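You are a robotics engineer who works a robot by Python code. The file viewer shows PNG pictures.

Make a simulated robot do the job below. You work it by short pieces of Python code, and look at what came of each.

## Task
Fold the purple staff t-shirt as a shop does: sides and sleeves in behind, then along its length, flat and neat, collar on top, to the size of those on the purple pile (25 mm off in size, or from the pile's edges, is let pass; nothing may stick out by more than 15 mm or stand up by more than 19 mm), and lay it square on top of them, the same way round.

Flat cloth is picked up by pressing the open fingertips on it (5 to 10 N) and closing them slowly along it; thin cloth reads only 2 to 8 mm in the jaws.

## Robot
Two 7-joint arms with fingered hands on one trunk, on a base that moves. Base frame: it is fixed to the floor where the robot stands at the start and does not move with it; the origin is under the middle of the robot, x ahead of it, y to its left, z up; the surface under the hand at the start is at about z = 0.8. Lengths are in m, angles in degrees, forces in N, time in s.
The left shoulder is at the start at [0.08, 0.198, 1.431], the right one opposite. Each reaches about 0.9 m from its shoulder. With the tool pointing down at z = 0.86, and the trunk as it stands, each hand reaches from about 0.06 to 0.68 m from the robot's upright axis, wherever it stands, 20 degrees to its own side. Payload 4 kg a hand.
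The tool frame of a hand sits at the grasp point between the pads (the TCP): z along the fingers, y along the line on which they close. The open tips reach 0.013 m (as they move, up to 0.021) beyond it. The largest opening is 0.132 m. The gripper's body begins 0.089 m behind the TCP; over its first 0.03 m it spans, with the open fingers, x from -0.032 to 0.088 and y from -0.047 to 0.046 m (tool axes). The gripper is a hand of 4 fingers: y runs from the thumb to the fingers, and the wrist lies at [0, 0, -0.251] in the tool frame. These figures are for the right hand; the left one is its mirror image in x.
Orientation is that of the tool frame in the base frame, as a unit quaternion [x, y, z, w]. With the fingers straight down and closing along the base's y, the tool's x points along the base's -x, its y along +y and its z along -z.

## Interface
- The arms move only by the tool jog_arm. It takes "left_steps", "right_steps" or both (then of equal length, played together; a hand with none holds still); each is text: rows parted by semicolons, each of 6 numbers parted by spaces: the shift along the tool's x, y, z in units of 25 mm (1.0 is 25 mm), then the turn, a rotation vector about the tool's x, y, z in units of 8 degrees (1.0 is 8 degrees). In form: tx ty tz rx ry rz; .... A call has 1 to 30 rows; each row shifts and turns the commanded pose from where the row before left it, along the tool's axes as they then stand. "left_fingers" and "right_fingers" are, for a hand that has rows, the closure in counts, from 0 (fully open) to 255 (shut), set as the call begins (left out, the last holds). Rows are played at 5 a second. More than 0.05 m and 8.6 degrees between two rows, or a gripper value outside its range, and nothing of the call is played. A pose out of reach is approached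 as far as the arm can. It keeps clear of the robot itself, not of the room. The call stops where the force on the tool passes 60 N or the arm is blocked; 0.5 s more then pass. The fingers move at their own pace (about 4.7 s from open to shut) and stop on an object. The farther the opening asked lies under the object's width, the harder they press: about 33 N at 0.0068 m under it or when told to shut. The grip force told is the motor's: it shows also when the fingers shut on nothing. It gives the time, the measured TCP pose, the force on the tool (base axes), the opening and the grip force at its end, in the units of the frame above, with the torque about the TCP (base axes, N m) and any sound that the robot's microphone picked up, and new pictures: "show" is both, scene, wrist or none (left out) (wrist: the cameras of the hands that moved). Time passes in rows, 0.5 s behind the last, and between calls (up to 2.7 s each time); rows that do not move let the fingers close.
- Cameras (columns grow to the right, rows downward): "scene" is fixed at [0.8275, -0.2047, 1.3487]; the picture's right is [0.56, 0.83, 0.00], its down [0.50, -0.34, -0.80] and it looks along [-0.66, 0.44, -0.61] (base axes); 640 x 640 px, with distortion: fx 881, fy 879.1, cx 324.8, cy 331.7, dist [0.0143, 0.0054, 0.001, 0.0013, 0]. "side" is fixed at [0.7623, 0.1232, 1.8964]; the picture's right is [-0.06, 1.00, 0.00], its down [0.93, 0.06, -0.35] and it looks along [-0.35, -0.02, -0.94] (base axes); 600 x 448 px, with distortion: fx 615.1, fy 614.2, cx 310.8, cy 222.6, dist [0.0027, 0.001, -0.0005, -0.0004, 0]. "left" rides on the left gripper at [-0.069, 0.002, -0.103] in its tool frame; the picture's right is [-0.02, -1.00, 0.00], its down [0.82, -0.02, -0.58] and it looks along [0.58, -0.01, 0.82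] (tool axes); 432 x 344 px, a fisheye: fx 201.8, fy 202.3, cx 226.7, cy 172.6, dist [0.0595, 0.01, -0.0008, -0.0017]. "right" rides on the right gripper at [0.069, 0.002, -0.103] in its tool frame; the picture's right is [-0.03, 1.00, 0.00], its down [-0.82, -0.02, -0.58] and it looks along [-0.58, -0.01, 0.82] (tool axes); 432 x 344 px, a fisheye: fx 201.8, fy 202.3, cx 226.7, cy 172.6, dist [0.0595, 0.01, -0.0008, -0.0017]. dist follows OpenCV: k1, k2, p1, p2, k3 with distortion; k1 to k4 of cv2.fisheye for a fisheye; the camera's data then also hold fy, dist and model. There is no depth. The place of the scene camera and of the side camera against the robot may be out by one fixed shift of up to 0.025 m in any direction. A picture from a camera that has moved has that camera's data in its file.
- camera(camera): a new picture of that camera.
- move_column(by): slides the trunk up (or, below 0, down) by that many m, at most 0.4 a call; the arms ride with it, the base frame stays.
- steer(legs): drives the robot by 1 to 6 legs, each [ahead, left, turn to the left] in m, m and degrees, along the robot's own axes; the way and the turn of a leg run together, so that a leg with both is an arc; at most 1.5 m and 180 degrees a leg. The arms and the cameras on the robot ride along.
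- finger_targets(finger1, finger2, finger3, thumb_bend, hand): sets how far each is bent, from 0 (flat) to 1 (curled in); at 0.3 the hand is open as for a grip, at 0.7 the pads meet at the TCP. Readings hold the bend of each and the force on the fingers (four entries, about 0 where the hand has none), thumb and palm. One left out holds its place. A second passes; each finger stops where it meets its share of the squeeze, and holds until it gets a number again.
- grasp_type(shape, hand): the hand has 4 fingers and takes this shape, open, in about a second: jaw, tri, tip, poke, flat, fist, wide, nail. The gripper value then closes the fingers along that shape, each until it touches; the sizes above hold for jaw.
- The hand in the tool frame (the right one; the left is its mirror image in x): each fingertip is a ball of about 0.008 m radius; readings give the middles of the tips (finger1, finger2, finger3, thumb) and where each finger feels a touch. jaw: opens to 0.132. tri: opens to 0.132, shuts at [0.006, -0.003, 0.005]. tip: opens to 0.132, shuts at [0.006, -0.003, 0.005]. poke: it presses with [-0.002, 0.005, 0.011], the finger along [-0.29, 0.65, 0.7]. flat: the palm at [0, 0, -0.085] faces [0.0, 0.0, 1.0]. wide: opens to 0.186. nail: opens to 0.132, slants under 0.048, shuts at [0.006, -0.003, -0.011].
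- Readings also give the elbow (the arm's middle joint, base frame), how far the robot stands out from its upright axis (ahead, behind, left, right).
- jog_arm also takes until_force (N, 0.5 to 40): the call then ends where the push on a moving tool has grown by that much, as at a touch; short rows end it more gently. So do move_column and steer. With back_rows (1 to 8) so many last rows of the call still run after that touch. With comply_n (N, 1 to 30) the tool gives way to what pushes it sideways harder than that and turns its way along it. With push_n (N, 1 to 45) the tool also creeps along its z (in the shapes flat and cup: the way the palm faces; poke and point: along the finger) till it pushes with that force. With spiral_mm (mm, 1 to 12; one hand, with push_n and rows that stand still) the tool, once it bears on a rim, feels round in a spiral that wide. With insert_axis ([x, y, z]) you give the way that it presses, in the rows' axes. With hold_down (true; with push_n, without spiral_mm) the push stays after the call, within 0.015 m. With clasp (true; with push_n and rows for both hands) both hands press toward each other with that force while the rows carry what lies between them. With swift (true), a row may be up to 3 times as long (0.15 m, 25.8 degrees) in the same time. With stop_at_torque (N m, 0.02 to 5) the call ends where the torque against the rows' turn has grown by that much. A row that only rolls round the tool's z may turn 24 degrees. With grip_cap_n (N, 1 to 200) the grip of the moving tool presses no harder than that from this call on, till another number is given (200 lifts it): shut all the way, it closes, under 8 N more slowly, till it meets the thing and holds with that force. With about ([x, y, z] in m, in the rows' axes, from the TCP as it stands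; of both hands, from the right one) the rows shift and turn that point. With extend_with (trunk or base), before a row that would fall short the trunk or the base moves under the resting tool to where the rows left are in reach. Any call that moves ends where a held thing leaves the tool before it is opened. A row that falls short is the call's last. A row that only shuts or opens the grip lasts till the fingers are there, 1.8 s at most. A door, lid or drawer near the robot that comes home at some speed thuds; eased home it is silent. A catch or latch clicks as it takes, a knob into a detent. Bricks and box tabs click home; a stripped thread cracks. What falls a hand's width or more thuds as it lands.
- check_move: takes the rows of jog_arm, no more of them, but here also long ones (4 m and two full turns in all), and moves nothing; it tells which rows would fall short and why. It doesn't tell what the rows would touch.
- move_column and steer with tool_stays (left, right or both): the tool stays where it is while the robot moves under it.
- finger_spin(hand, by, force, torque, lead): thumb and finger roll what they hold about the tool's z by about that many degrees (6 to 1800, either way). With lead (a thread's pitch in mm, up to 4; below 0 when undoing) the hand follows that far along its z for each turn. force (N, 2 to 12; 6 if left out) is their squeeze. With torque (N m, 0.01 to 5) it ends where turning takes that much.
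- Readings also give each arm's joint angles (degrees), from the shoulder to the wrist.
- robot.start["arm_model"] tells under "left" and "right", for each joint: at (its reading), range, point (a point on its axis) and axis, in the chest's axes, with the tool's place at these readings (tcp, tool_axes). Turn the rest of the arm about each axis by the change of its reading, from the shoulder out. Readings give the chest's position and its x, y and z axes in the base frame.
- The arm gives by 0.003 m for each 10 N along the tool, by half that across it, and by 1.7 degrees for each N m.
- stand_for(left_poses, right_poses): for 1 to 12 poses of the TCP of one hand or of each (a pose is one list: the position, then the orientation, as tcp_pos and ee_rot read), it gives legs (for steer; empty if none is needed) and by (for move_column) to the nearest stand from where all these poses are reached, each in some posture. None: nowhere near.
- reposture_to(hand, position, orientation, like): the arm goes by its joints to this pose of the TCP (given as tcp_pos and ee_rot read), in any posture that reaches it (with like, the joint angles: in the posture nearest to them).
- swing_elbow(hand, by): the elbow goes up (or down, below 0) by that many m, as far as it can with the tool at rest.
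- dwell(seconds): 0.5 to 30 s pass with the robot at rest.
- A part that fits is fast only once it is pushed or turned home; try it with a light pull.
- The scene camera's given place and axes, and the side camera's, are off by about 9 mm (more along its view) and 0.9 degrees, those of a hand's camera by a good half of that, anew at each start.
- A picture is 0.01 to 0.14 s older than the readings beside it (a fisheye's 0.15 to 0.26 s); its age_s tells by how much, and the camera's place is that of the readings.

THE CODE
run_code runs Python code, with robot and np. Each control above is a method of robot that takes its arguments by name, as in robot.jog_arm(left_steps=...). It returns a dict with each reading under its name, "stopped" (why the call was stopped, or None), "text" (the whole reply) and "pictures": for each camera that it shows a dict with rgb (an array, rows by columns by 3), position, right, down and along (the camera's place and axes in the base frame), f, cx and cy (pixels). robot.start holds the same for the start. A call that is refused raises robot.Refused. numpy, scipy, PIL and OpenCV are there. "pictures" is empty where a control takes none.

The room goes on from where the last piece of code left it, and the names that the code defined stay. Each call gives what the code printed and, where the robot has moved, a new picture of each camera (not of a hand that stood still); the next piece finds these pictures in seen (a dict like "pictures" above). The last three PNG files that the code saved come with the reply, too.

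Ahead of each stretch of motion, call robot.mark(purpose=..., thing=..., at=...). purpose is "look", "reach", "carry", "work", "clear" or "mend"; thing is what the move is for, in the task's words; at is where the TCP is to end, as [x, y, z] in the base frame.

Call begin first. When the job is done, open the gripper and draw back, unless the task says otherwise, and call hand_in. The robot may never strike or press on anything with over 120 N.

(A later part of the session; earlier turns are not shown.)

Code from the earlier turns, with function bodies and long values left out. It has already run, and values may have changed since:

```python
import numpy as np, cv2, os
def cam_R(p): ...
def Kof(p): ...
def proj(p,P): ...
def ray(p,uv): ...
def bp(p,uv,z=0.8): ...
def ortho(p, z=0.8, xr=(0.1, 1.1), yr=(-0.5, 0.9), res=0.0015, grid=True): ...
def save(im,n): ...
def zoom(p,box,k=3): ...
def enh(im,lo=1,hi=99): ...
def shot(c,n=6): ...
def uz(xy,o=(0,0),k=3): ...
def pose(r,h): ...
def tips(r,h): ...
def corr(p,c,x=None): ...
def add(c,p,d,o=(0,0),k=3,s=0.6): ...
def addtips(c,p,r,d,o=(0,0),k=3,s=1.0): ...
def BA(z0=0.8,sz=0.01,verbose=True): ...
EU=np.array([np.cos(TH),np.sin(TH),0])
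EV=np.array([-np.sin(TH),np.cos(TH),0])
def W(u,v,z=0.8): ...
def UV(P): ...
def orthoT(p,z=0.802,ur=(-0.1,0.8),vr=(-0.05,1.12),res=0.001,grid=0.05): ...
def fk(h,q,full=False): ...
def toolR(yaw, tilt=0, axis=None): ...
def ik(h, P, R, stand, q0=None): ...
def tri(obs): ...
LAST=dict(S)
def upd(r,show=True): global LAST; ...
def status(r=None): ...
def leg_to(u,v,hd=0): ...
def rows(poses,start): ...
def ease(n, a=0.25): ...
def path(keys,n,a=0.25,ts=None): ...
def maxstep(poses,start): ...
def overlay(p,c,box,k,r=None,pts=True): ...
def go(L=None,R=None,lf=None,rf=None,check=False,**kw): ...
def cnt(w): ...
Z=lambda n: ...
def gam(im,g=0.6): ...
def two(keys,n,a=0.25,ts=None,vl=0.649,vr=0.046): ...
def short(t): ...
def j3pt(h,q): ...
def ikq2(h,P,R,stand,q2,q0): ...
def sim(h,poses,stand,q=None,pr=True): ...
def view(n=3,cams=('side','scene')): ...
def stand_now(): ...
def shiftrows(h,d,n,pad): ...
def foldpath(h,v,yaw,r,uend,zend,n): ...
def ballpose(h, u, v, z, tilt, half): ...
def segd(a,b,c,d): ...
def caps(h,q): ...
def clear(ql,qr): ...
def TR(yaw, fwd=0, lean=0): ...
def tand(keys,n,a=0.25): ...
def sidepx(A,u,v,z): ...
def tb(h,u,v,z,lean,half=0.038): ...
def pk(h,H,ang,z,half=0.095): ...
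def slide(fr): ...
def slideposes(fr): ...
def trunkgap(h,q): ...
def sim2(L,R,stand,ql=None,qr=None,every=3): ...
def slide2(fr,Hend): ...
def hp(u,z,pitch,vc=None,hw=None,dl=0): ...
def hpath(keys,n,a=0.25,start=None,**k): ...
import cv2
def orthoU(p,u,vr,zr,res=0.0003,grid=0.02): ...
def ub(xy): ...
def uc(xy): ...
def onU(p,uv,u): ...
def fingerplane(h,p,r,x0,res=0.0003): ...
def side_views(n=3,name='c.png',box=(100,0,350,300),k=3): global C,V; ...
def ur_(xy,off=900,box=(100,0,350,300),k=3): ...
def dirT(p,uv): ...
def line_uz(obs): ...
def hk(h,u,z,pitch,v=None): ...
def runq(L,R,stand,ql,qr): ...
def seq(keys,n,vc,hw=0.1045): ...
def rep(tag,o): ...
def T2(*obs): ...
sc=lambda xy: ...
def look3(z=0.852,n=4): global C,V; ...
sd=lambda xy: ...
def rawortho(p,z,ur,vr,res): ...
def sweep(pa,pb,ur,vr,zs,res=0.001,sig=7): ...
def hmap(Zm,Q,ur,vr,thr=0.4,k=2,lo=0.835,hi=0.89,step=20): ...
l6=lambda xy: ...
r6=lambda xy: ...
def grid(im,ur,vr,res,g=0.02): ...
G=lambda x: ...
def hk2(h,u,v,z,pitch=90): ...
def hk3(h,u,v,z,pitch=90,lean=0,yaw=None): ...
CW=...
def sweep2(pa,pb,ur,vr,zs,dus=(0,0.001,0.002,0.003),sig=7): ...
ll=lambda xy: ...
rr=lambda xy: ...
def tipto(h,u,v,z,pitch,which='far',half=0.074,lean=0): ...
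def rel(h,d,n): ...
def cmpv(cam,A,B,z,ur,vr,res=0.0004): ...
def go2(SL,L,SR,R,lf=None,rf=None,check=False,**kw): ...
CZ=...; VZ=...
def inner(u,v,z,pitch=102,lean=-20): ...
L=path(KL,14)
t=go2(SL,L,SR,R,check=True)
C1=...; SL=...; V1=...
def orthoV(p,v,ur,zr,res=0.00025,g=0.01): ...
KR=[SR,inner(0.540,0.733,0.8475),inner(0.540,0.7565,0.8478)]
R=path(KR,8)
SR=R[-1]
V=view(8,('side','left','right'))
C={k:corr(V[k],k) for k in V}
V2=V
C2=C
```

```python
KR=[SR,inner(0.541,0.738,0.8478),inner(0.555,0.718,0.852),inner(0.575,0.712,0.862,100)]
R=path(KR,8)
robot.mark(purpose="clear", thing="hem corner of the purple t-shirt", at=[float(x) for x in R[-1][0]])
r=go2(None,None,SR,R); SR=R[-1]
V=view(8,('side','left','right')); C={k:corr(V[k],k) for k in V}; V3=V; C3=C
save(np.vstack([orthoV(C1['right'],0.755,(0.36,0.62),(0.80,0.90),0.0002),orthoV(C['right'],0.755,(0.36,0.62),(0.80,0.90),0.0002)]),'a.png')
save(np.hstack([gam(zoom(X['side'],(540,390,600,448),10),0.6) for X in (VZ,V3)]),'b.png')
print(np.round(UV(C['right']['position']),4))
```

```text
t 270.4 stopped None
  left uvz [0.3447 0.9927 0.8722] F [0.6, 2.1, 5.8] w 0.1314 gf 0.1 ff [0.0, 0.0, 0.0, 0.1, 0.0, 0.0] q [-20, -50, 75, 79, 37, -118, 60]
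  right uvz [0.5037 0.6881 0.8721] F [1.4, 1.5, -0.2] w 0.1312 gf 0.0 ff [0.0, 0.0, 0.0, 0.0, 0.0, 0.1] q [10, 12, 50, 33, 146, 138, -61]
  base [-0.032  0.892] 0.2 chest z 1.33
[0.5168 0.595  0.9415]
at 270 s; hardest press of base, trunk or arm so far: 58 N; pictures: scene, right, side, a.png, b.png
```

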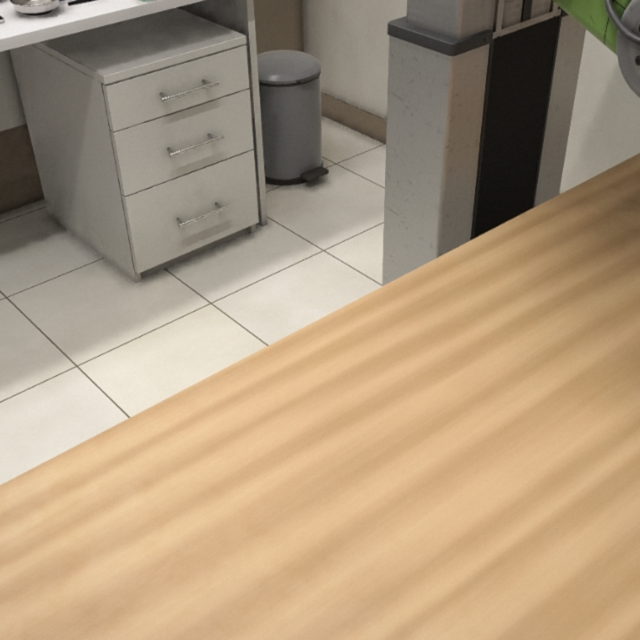

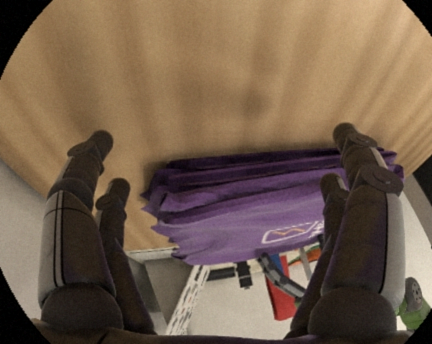

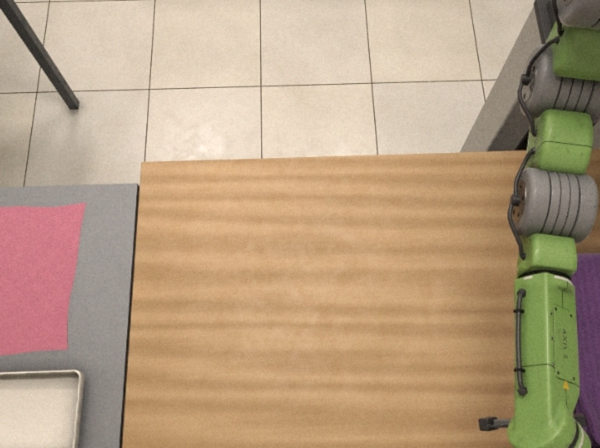

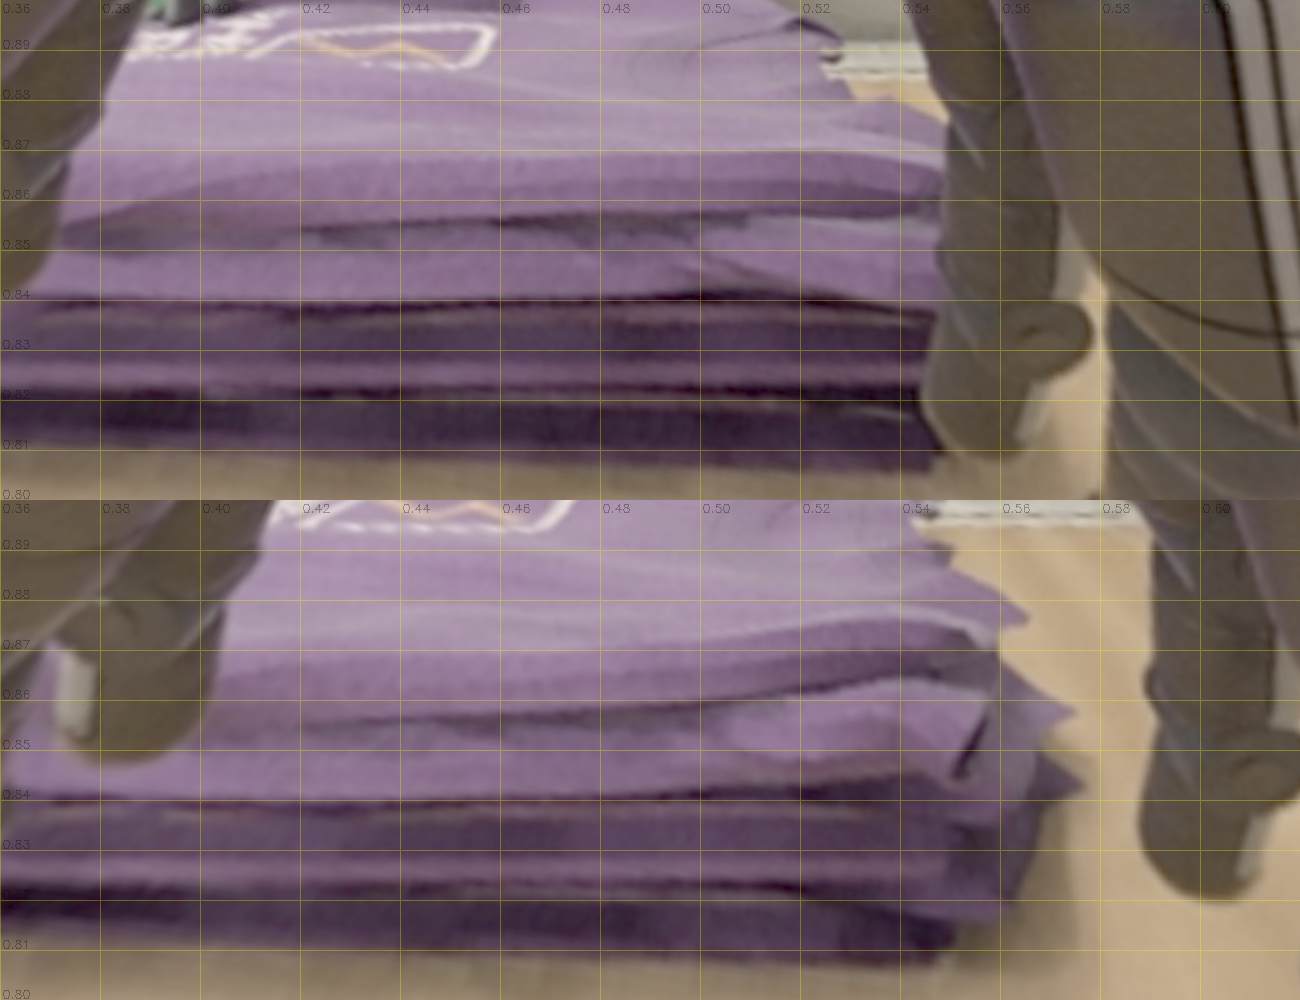

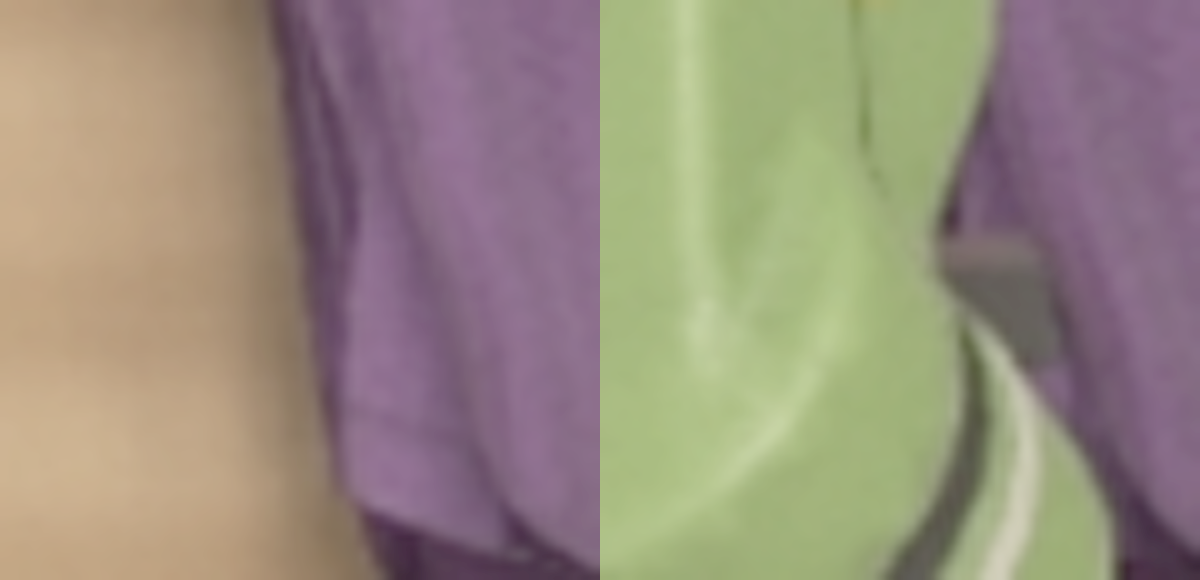

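```python
KL=[SL,tipto('left',0.272,0.994,0.89,82,'near'),hk3('left',0.36,0.99,0.945,83)]
KR=[SR,inner(0.575,0.722,0.90,98,-15),hk3('right',0.50,0.795,0.935,90)]
L=path(KL,11); R=path(KR,11)
sim2(L,R,stand_now(),every=5); t=go2(SL,L,SR,R,check=True); print(short(t))
if 'every row is in reach' in t:
    robot.mark(purpose="clear", thing="folded purple t-shirt", at=[float(x) for x in R[-1][0]])
    r=go2(SL,L,SR,R); SL,SR=L[-1],R[-1]
    look3(n=16); V4=V; C4=C
    save(np.hstack([gam(zoom(X['side'],(540,390,600,448),10),0.6) for X in (VZ,V4)]),'b.png')
    ur,vr=(0.40,0.62),(0.72,1.06)
    save(np.vstack([grid(gam(rawortho(C['right'],0.853,ur,vr,0.0003),0.55),ur,vr,0.0003)]),'c.png')
    print({k:np.round(UV(C[k]['position']),4) for k in C})
```

```text
0 [-20, -50, 75, 78, 37, -118, 59] 0 [10, 11, 51, 33, 145, 138, -61] 0 (0.23, 'wrist', 'upper') (0.081, 0.133)
   5 [-20, -53, 82, 79, 42, -126, 64] 0 [2, 2, 64, 40, 134, 143, -55] 0 (0.2, 'cam', 'upper') (0.083, 0.103)
   10 [-20, -50, 89, 73, 47, -133, 68] 0 [-12, -1, 64, 46, 125, 141, -42] 0 (0.123, 'cam', 'fore') (0.079, 0.096)
   worst arms 0.123 trunk 0.079
every row is in reach
t 273.2 stopped None
  left uvz [0.3599 0.9896 0.945 ] F [-0.5, 1.3, 0.1] w 0.1314 gf 0.0 ff [0.0, 0.0, 0.1, 0.0, 0.1, 0.0] q [-20, -49, 85, 78, 48, -136, 70]
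  right uvz [0.5001 0.7946 0.9343] F [1.7, -1.1, 1.2] w 0.1312 gf 0.1 ff [0.1, 0.1, 0.0, 0.1, 0.1, 0.0] q [-12, -2, 64, 47, 125, 141, -42]
  base [-0.032  0.892] 0.2 chest z 1.33
{'side': array([0.5573, 0.3116, 1.9007]), 'left': array([0.3471, 0.915 , 1.0562]), 'right': array([0.4961, 0.7306, 1.032 ])}
at 273 s; hardest press of base, trunk or arm so far: 58 N; pictures: scene, right, left, side, a.png, b.png, c.png
```

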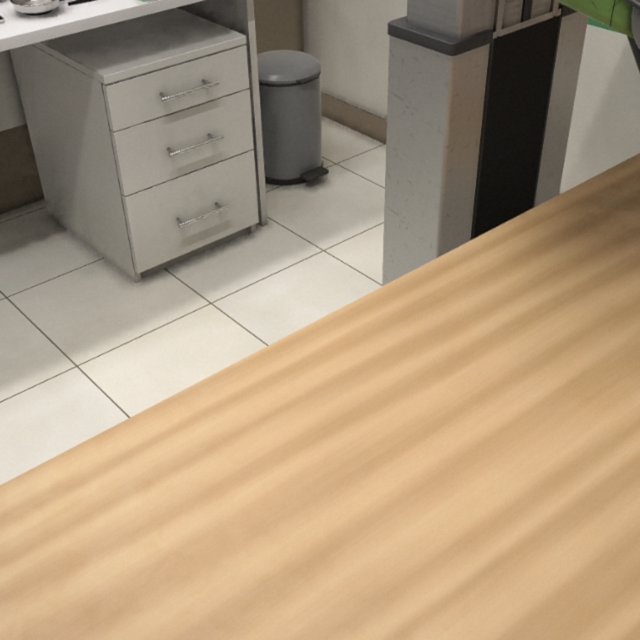

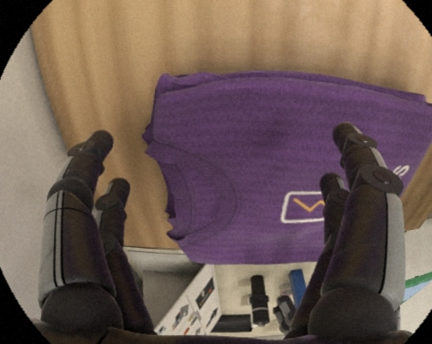

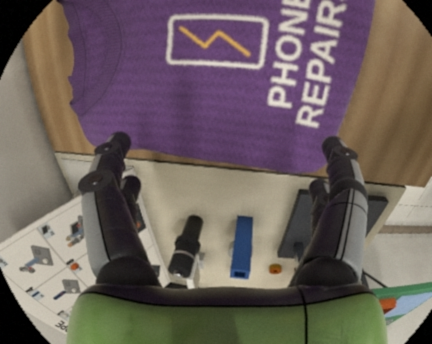

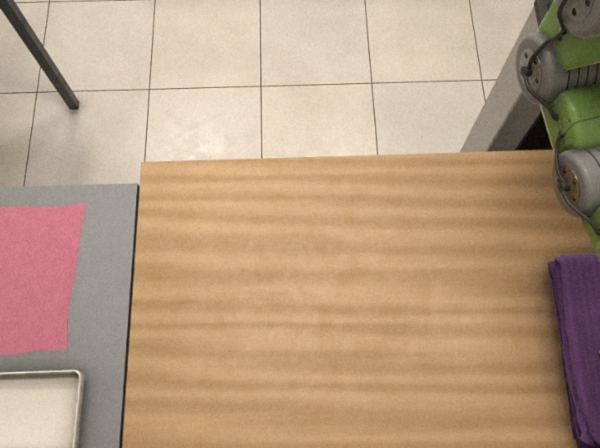

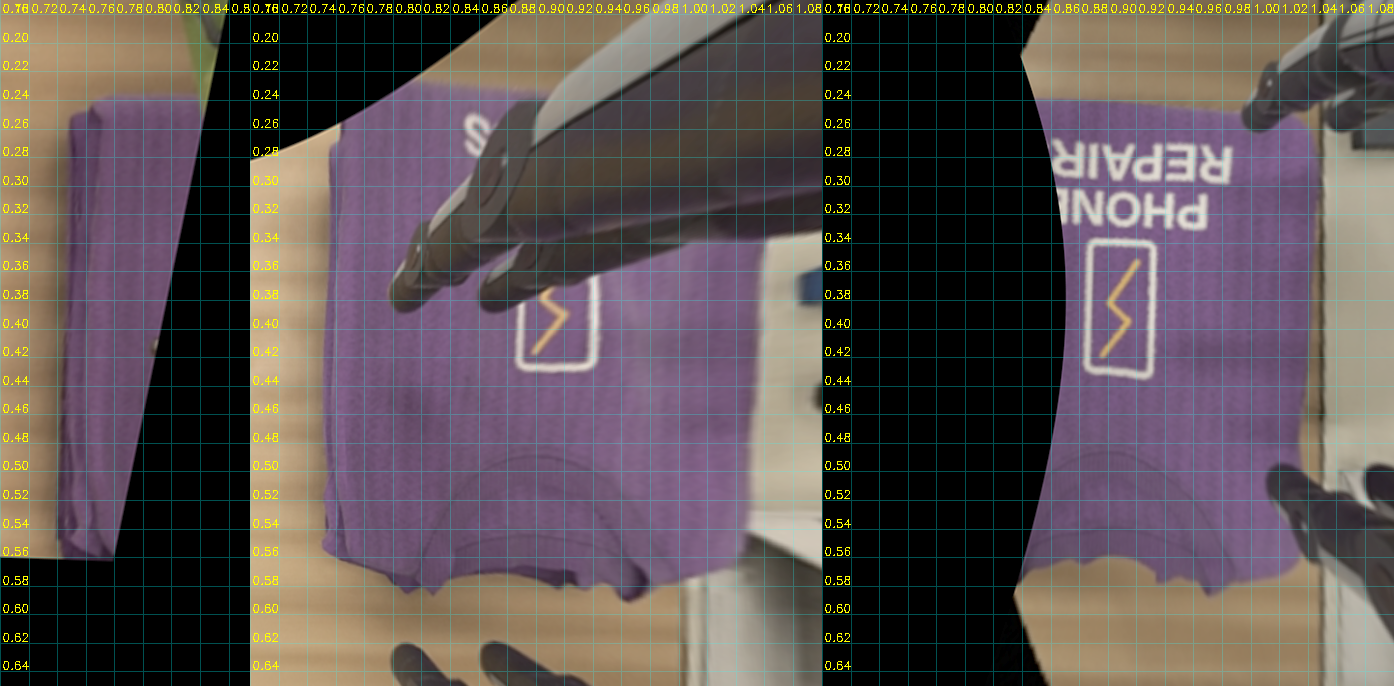

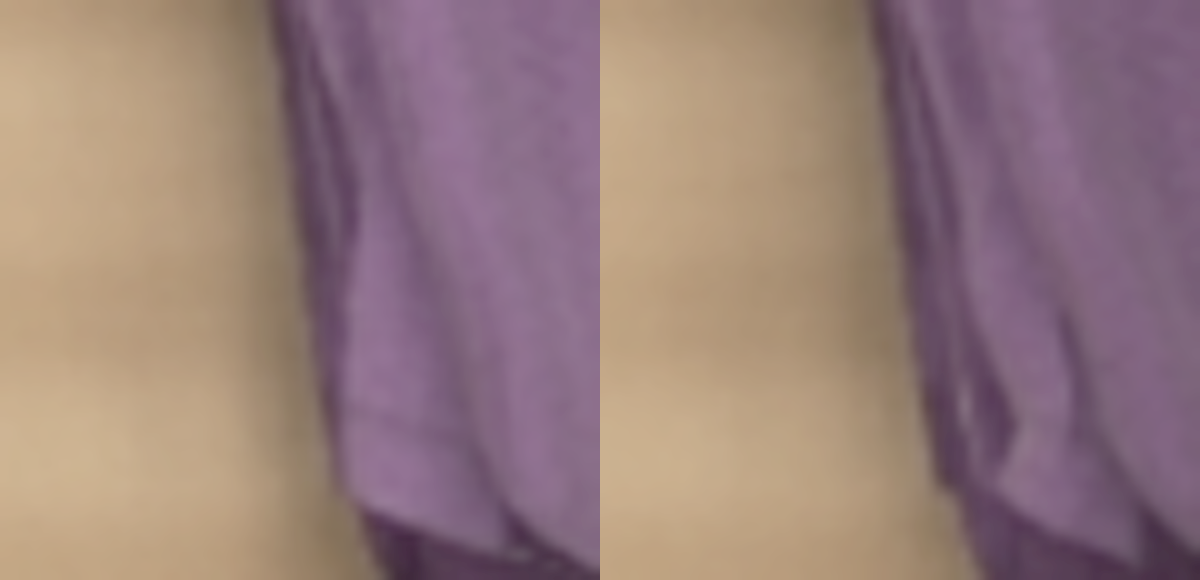

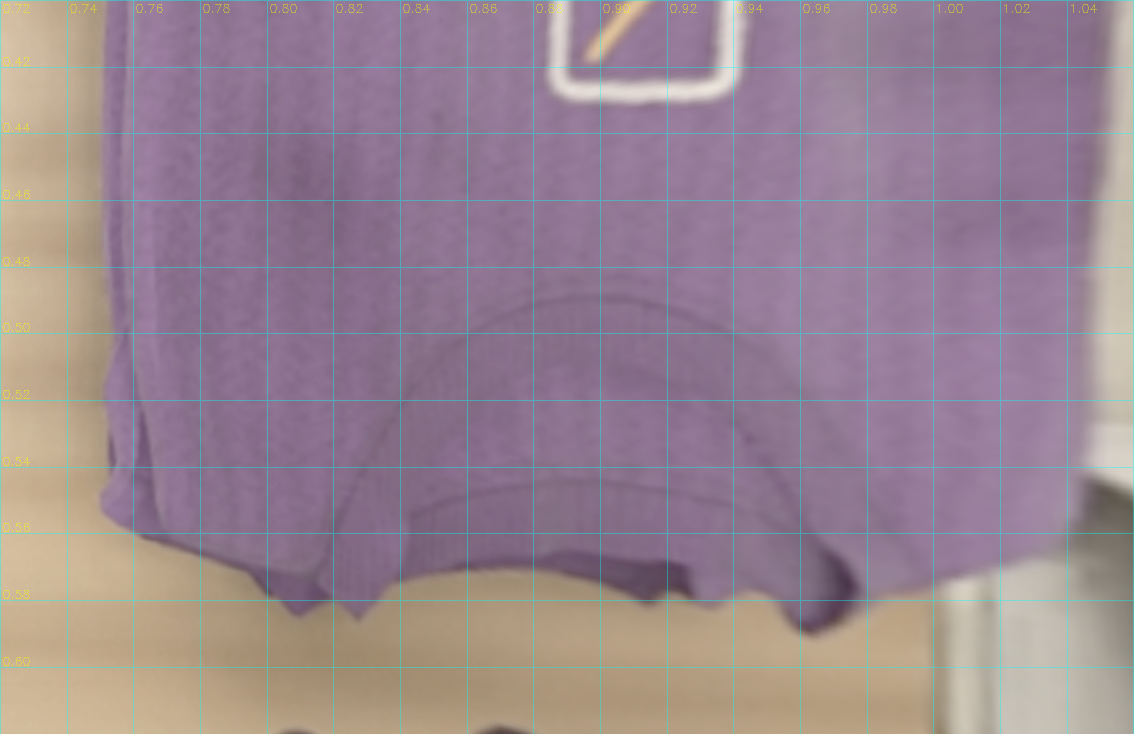

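```python
zs=np.arange(0.840,0.884,0.001); ur,vr=(0.22,0.61),(0.74,1.06)
S1=sweep(C4['left'],C4['right'],ur,vr,zs,sig=8)
S2=sweep(C3['right'],C4['right'],ur,vr,zs,sig=8)
S3=sweep(C4['side'],C4['right'],ur,vr,zs,sig=8)
save(np.hstack([hmap(zs[S.argmax(0)],S.max(0),ur,vr,thr=0.45,step=16) for S in (S1,S2,S3)]),'a.png')
save(np.hstack([np.rot90(gam(zoom(V4['right'],(135,60,255,260),6),0.55),-1)]).copy(),'b.png')
save(np.hstack([np.rot90(gam(zoom(V3['right'],(135,145,255,275),8),0.55),-1)]).copy(),'c.png')
```

```text
at 273 s; hardest press of base, trunk or arm so far: 58 N; pictures: a.png, b.png, c.png
```

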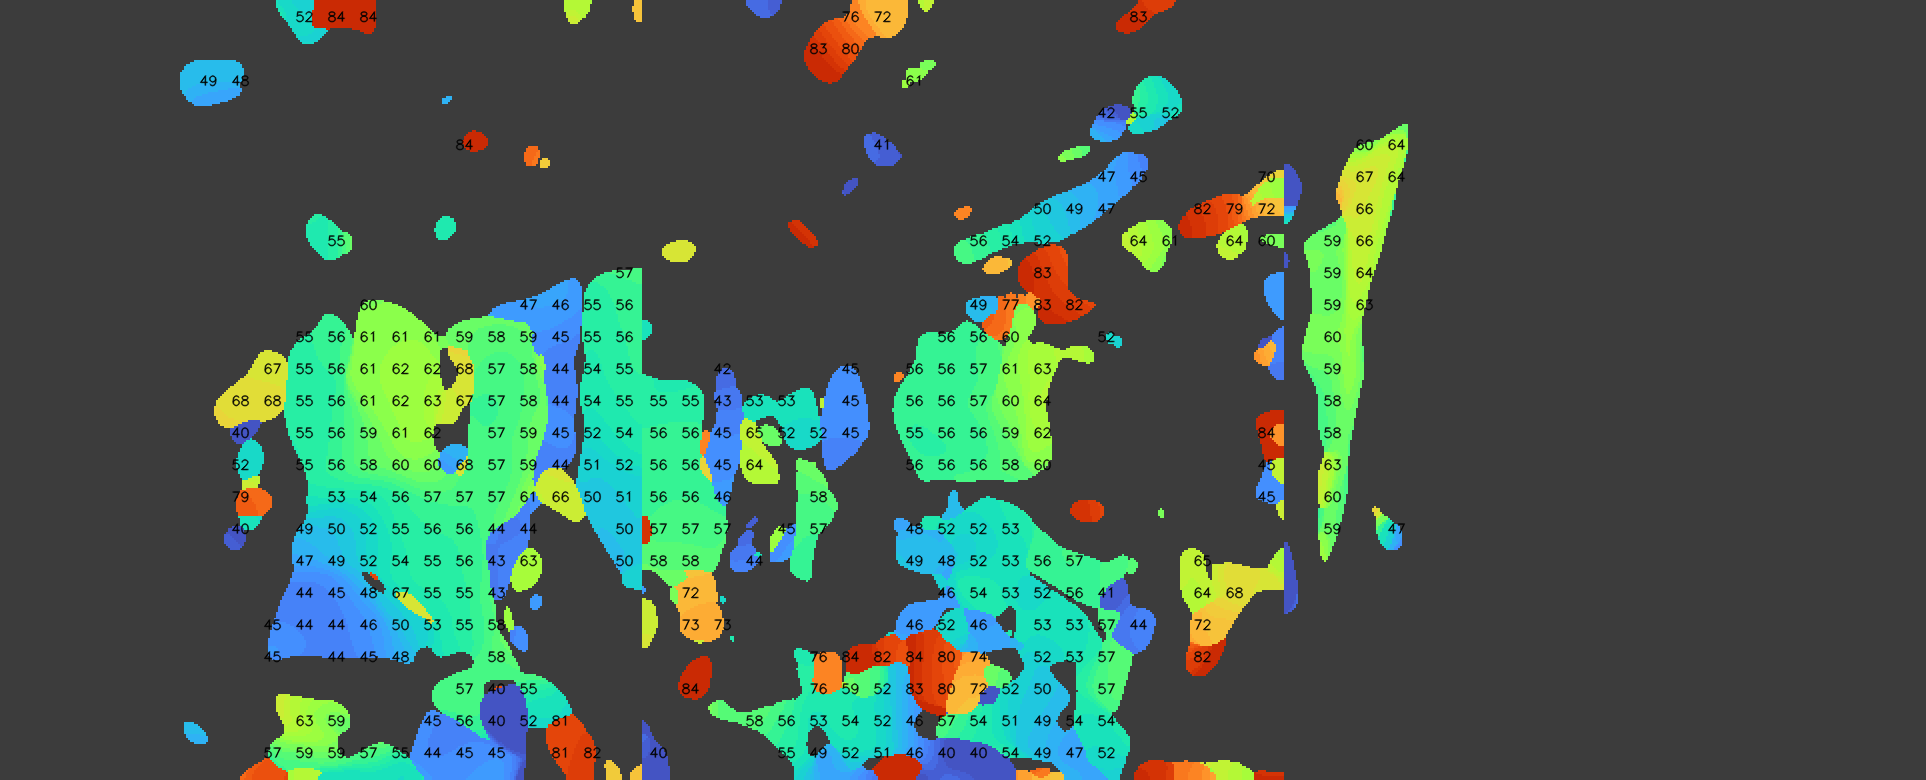

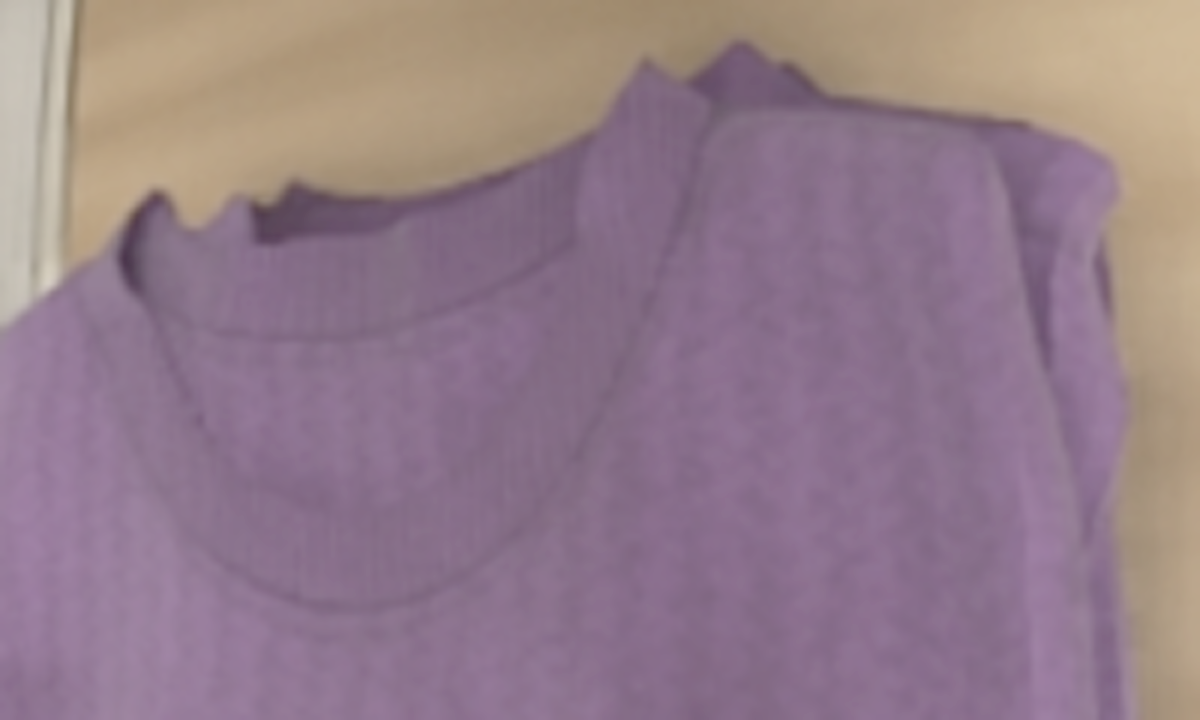

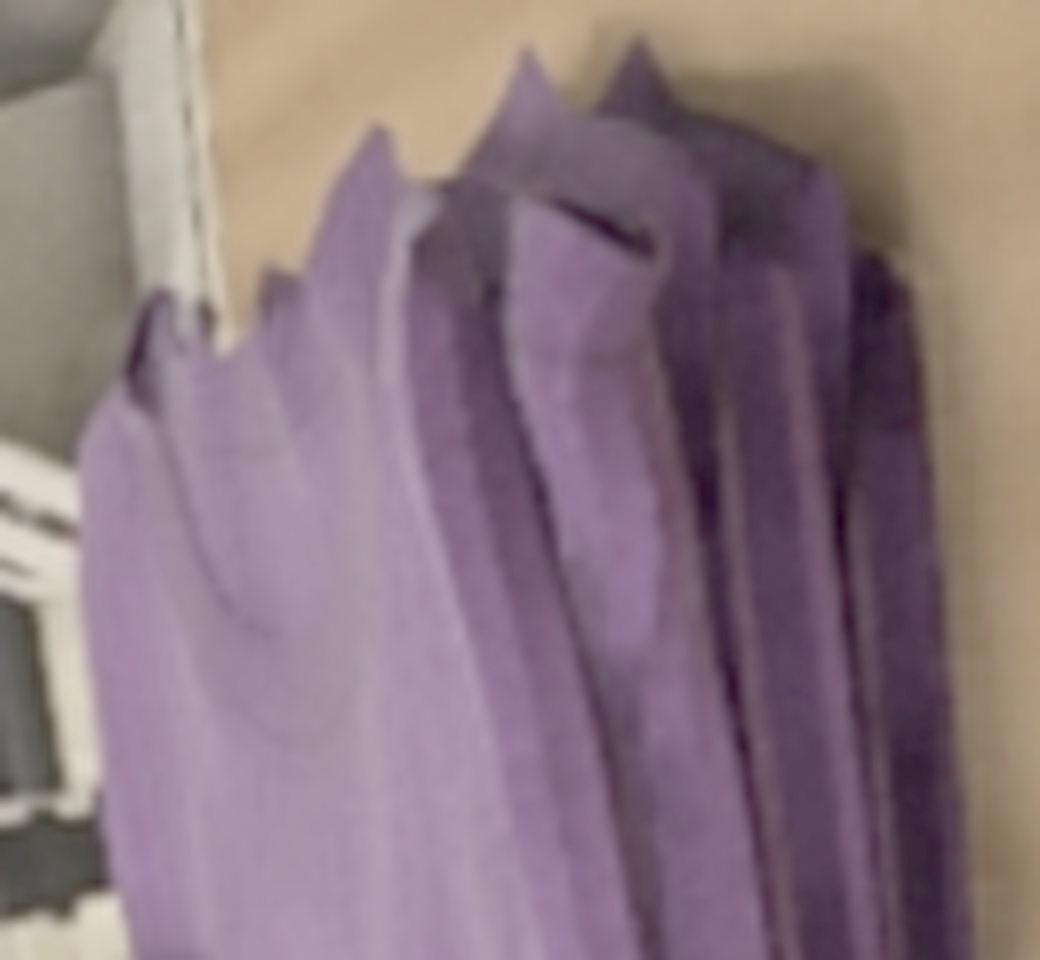

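```python
save(np.vstack([orthoV(C2['right'],0.765,(0.21,0.60),(0.80,0.90),0.00025),orthoV(C3['right'],0.765,(0.21,0.60),(0.80,0.90),0.00025)]),'a.png')
# fold's right corner: side camera against the earlier right camera pose over the fold (that corner has not been touched since)
zs=np.arange(0.842,0.880,0.001); ur,vr=(0.22,0.42),(0.74,0.86)
S=sweep(C4['side'],CZ['right'],ur,vr,zs,sig=7)
S2=sweep(CW['right'],CZ['right'],ur,vr,zs,sig=7)
save(np.hstack([hmap(zs[X.argmax(0)],X.max(0),ur,vr,thr=0.4,step=10,k=4) for X in (S,S2)]),'b.png')
ur,vr=(0.22,0.36),(0.90,1.07)
save(np.hstack([grid(gam(rawortho(X['left'],0.86,ur,vr,0.0003),0.6),ur,vr,0.0003) for X in (CZ,C1,C4)]),'c.png')
print(np.round(UV(CZ['left']['position']),4),np.round(UV(C1['left']['position']),4),np.round(UV(C4['left']['position']),4))
```

```text
[0.3298 0.9098 1.0563] [0.331  0.9178 0.9832] [0.3471 0.915  1.0562]
at 273 s; hardest press of base, trunk or arm so far: 58 N; pictures: a.png, b.png, c.png
```

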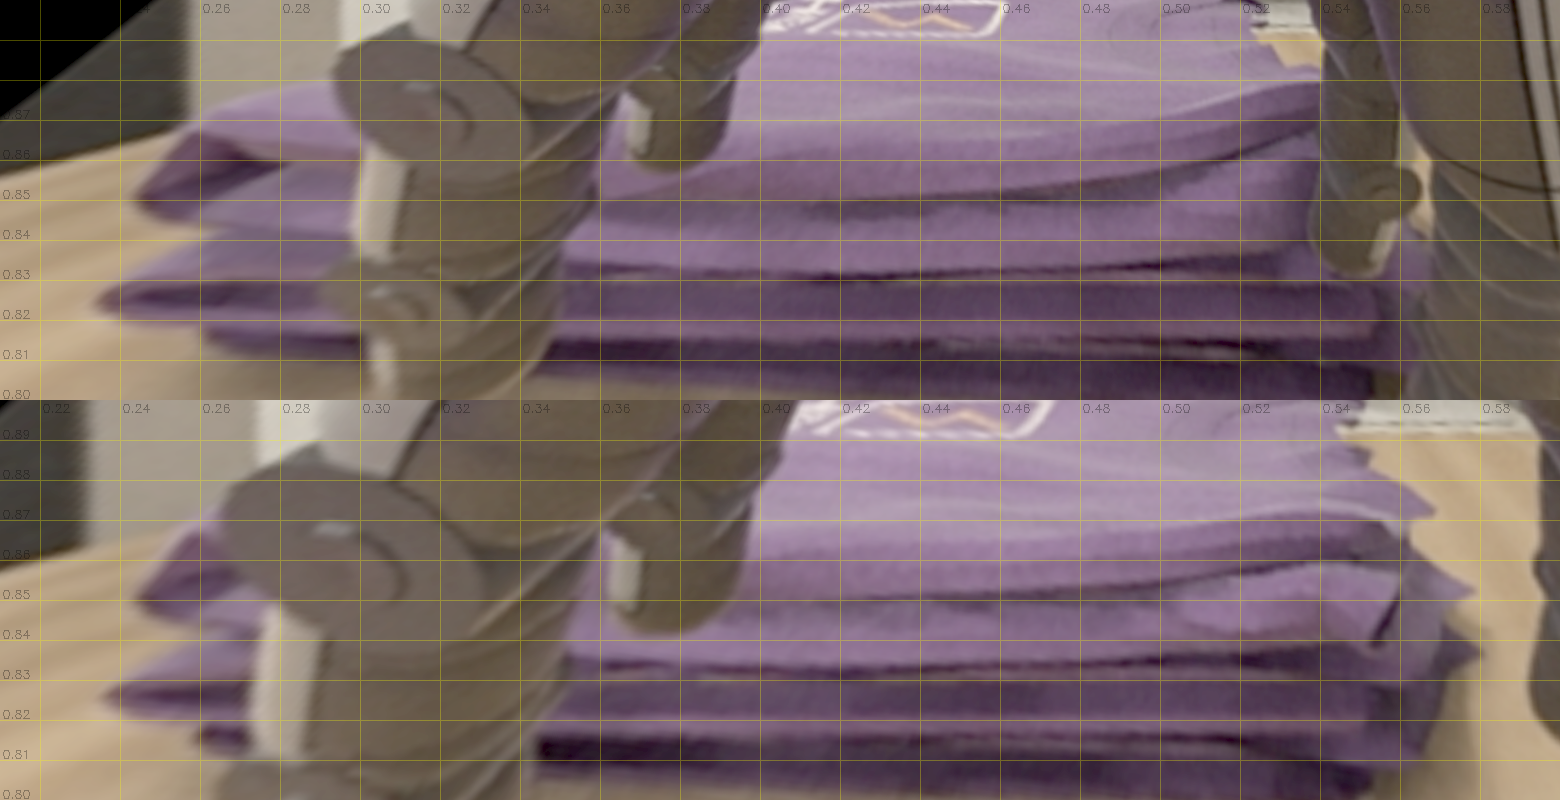

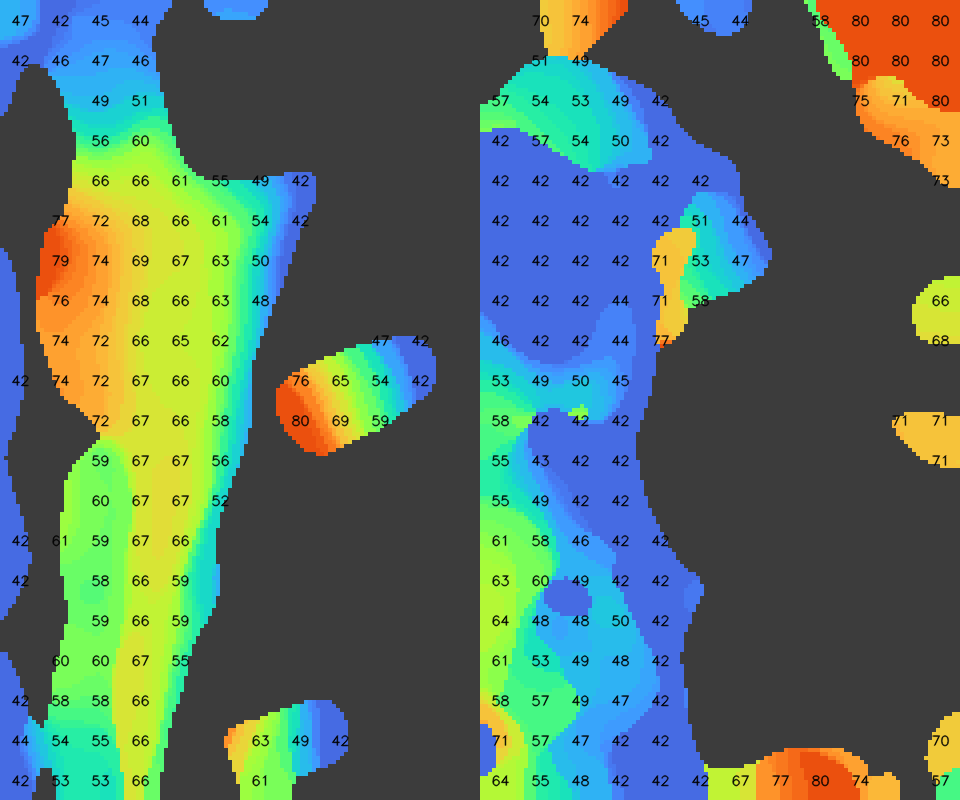

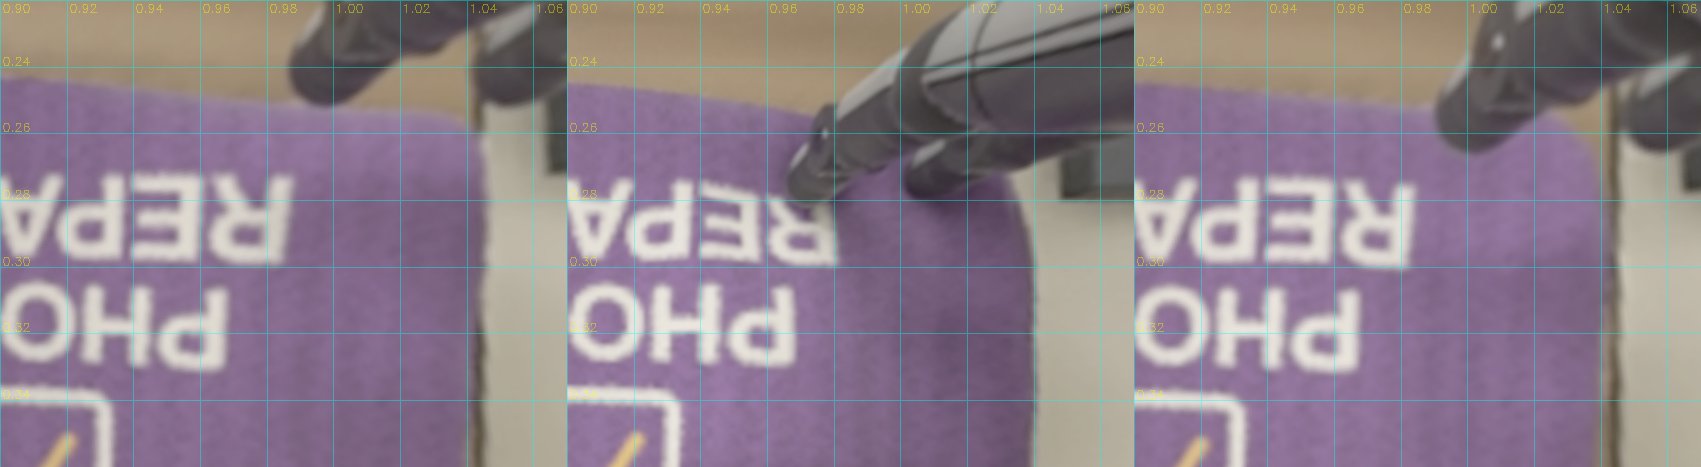

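```python
def outer(h,u,v,z,pitch=90,lean=8,which='far'):
    s=1 if h=='left' else -1
    P,R_=tipto(h,u,v,z,pitch,which,lean=s*lean)
    x=R_.apply([1,0,0]); x=x if s*(x@np.array(EV))>0 else -x
    return (P-0.018*x,R_)
A_L=[SL,outer('left',0.412,1.022,0.895,88,6),outer('left',0.412,1.024,0.861,90,7)]
A_R=[SR,outer('right',0.44,0.776,0.905,90,5),outer('right',0.412,0.773,0.885,90,7),outer('right',0.410,0.773,0.861,90,7)]
L1=path(A_L,11); R1=path(A_R,11)
L2=path([L1[-1],outer('left',0.48,1.021,0.861,90,7),outer('left',0.54,1.017,0.860,91,7)],12)
R2=path([R1[-1],outer('right',0.48,0.770,0.860,90,7),outer('right',0.538,0.771,0.858,92,9)],12)
L=L1+L2; R=R1+R2
sim2(L,R,stand_now(),every=3); print(short(go2(SL,L,SR,R,check=True)))
def balls(p): return np.round([UV(p[0]+p[1].apply(q)) for q in ([0.018,0.074,0.005],[-0.018,0.074,0.005],[-0.018,-0.074,0.005],[0.018,-0.074,0.005])],3).tolist()
for p in (L1[-1],L2[-1],R1[-1],R2[-1]): print(balls(p))
```

```text
0 [-19, -48, 85, 77, 49, -136, 69] 0 [-12, -3, 65, 48, 125, 142, -43] 0 (0.122, 'cam', 'wrist') (0.077, 0.091)
   3 [-16, -50, 82, 79, 51, -133, 65] 0 [-13, -20, 73, 59, 125, 145, -44] 0 (0.102, 'cam', 'wrist') (0.066, 0.06)
   6 [-12, -49, 79, 77, 53, -131, 61] 0 [-13, -35, 73, 74, 128, 144, -42] 0 (0.095, 'cam', 'wrist') (0.053, 0.051)
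   9 [-11, -46, 75, 75, 53, -128, 57] 0 [-12, -40, 65, 83, 136, 136, -36] 0 (0.102, 'cam', 'wrist') (0.047, 0.052)
   12 [-10, -43, 74, 72, 53, -128, 57] 0 [-12, -37, 63, 81, 138, 134, -36] 0 (0.102, 'cam', 'wrist') (0.045, 0.048)
   15 [-9, -33, 72, 64, 53, -128, 56] 0 [-10, -29, 62, 73, 138, 134, -37] 0 (0.102, 'cam', 'wrist') (0.039, 0.042)
   18 [-9, -23, 69, 56, 53, -128, 55] 0 [-9, -19, 60, 65, 139, 133, -38] 0 (0.102, 'cam', 'wrist') (0.051, 0.059)
   21 [-8, -13, 65, 50, 52, -127, 54] 0 [-7, -9, 56, 58, 141, 133, -39] 0 (0.102, 'cam', 'wrist') (0.071, 0.078)
   22 [-8, -11, 64, 49, 52, -127, 54] 0 [-7, -8, 56, 57, 141, 132, -39] 0 (0.102, 'cam', 'wrist') (0.073, 0.08)
   worst arms 0.095 trunk 0.038
every row is in reach
[[0.412, 1.024, 0.861], [0.412, 0.988, 0.865], [0.264, 0.988, 0.865], [0.264, 1.024, 0.861]]
[[0.54, 1.017, 0.86], [0.54, 0.981, 0.864], [0.392, 0.982, 0.867], [0.392, 1.017, 0.863]]
[[0.262, 0.773, 0.861], [0.262, 0.809, 0.865], [0.41, 0.809, 0.865], [0.41, 0.773, 0.861]]
[[0.39, 0.77, 0.863], [0.39, 0.806, 0.869], [0.538, 0.807, 0.864], [0.538, 0.771, 0.858]]
at 273 s; hardest press of base, trunk or arm so far: 58 N; pictures: scene, side
```

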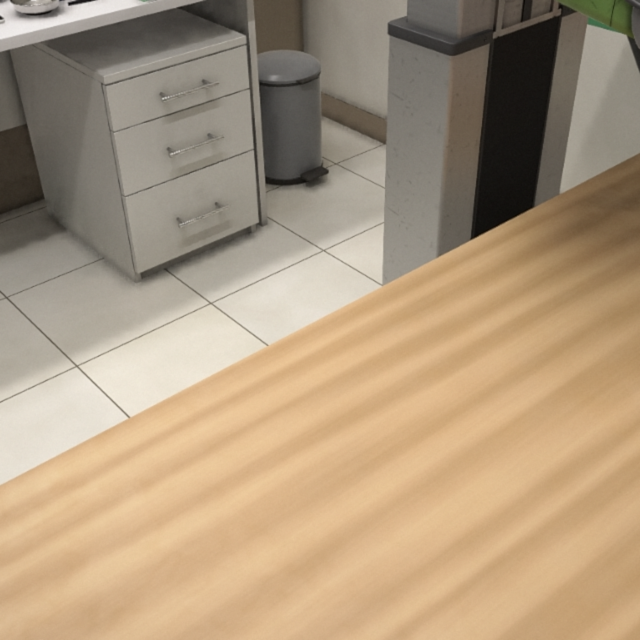

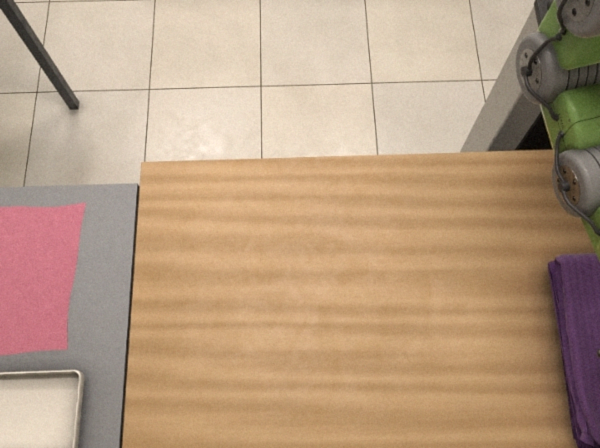

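```python
La=path([L1[-1],outer('left',0.455,1.022,0.861,90,7)],5); Ra=path([R1[-1],outer('right',0.453,0.771,0.8605,90,7)],5)
L=L1+La; R=R1+Ra
robot.mark(purpose="work", thing="smooth the side edges of the folded purple t-shirt", at=[float(x) for x in L2[-1][0]])
r=go2(SL,L,SR,R); SL,SR=L[-1],R[-1]
look3(n=6); V5=V; C5=C
save(np.hstack([gam(zoom(X['side'],(535,240,600,448),5),0.6) for X in (V4,V5)]),'b.png')
```

```text
t 277.6 stopped None
  left uvz [0.3812 1.0041 0.868 ] F [0.0, 1.6, 1.2] w 0.1316 gf 0.0 ff [0.1, 0.0, 0.0, 0.0, 0.1, 0.0] q [-9, -36, 73, 66, 53, -128, 57]
  right uvz [0.3794 0.7877 0.8668] F [0.5, 2.0, 0.1] w 0.1312 gf 0.0 ff [0.1, 0.1, 0.0, 0.1, 0.0, 0.0] q [-11, -32, 65, 74, 138, 132, -36]
  base [-0.032  0.892] 0.2 chest z 1.3294
at 278 s; hardest press of base, trunk or arm so far: 58 N; pictures: scene, right, left, side, a.png, c.png, b.png
```

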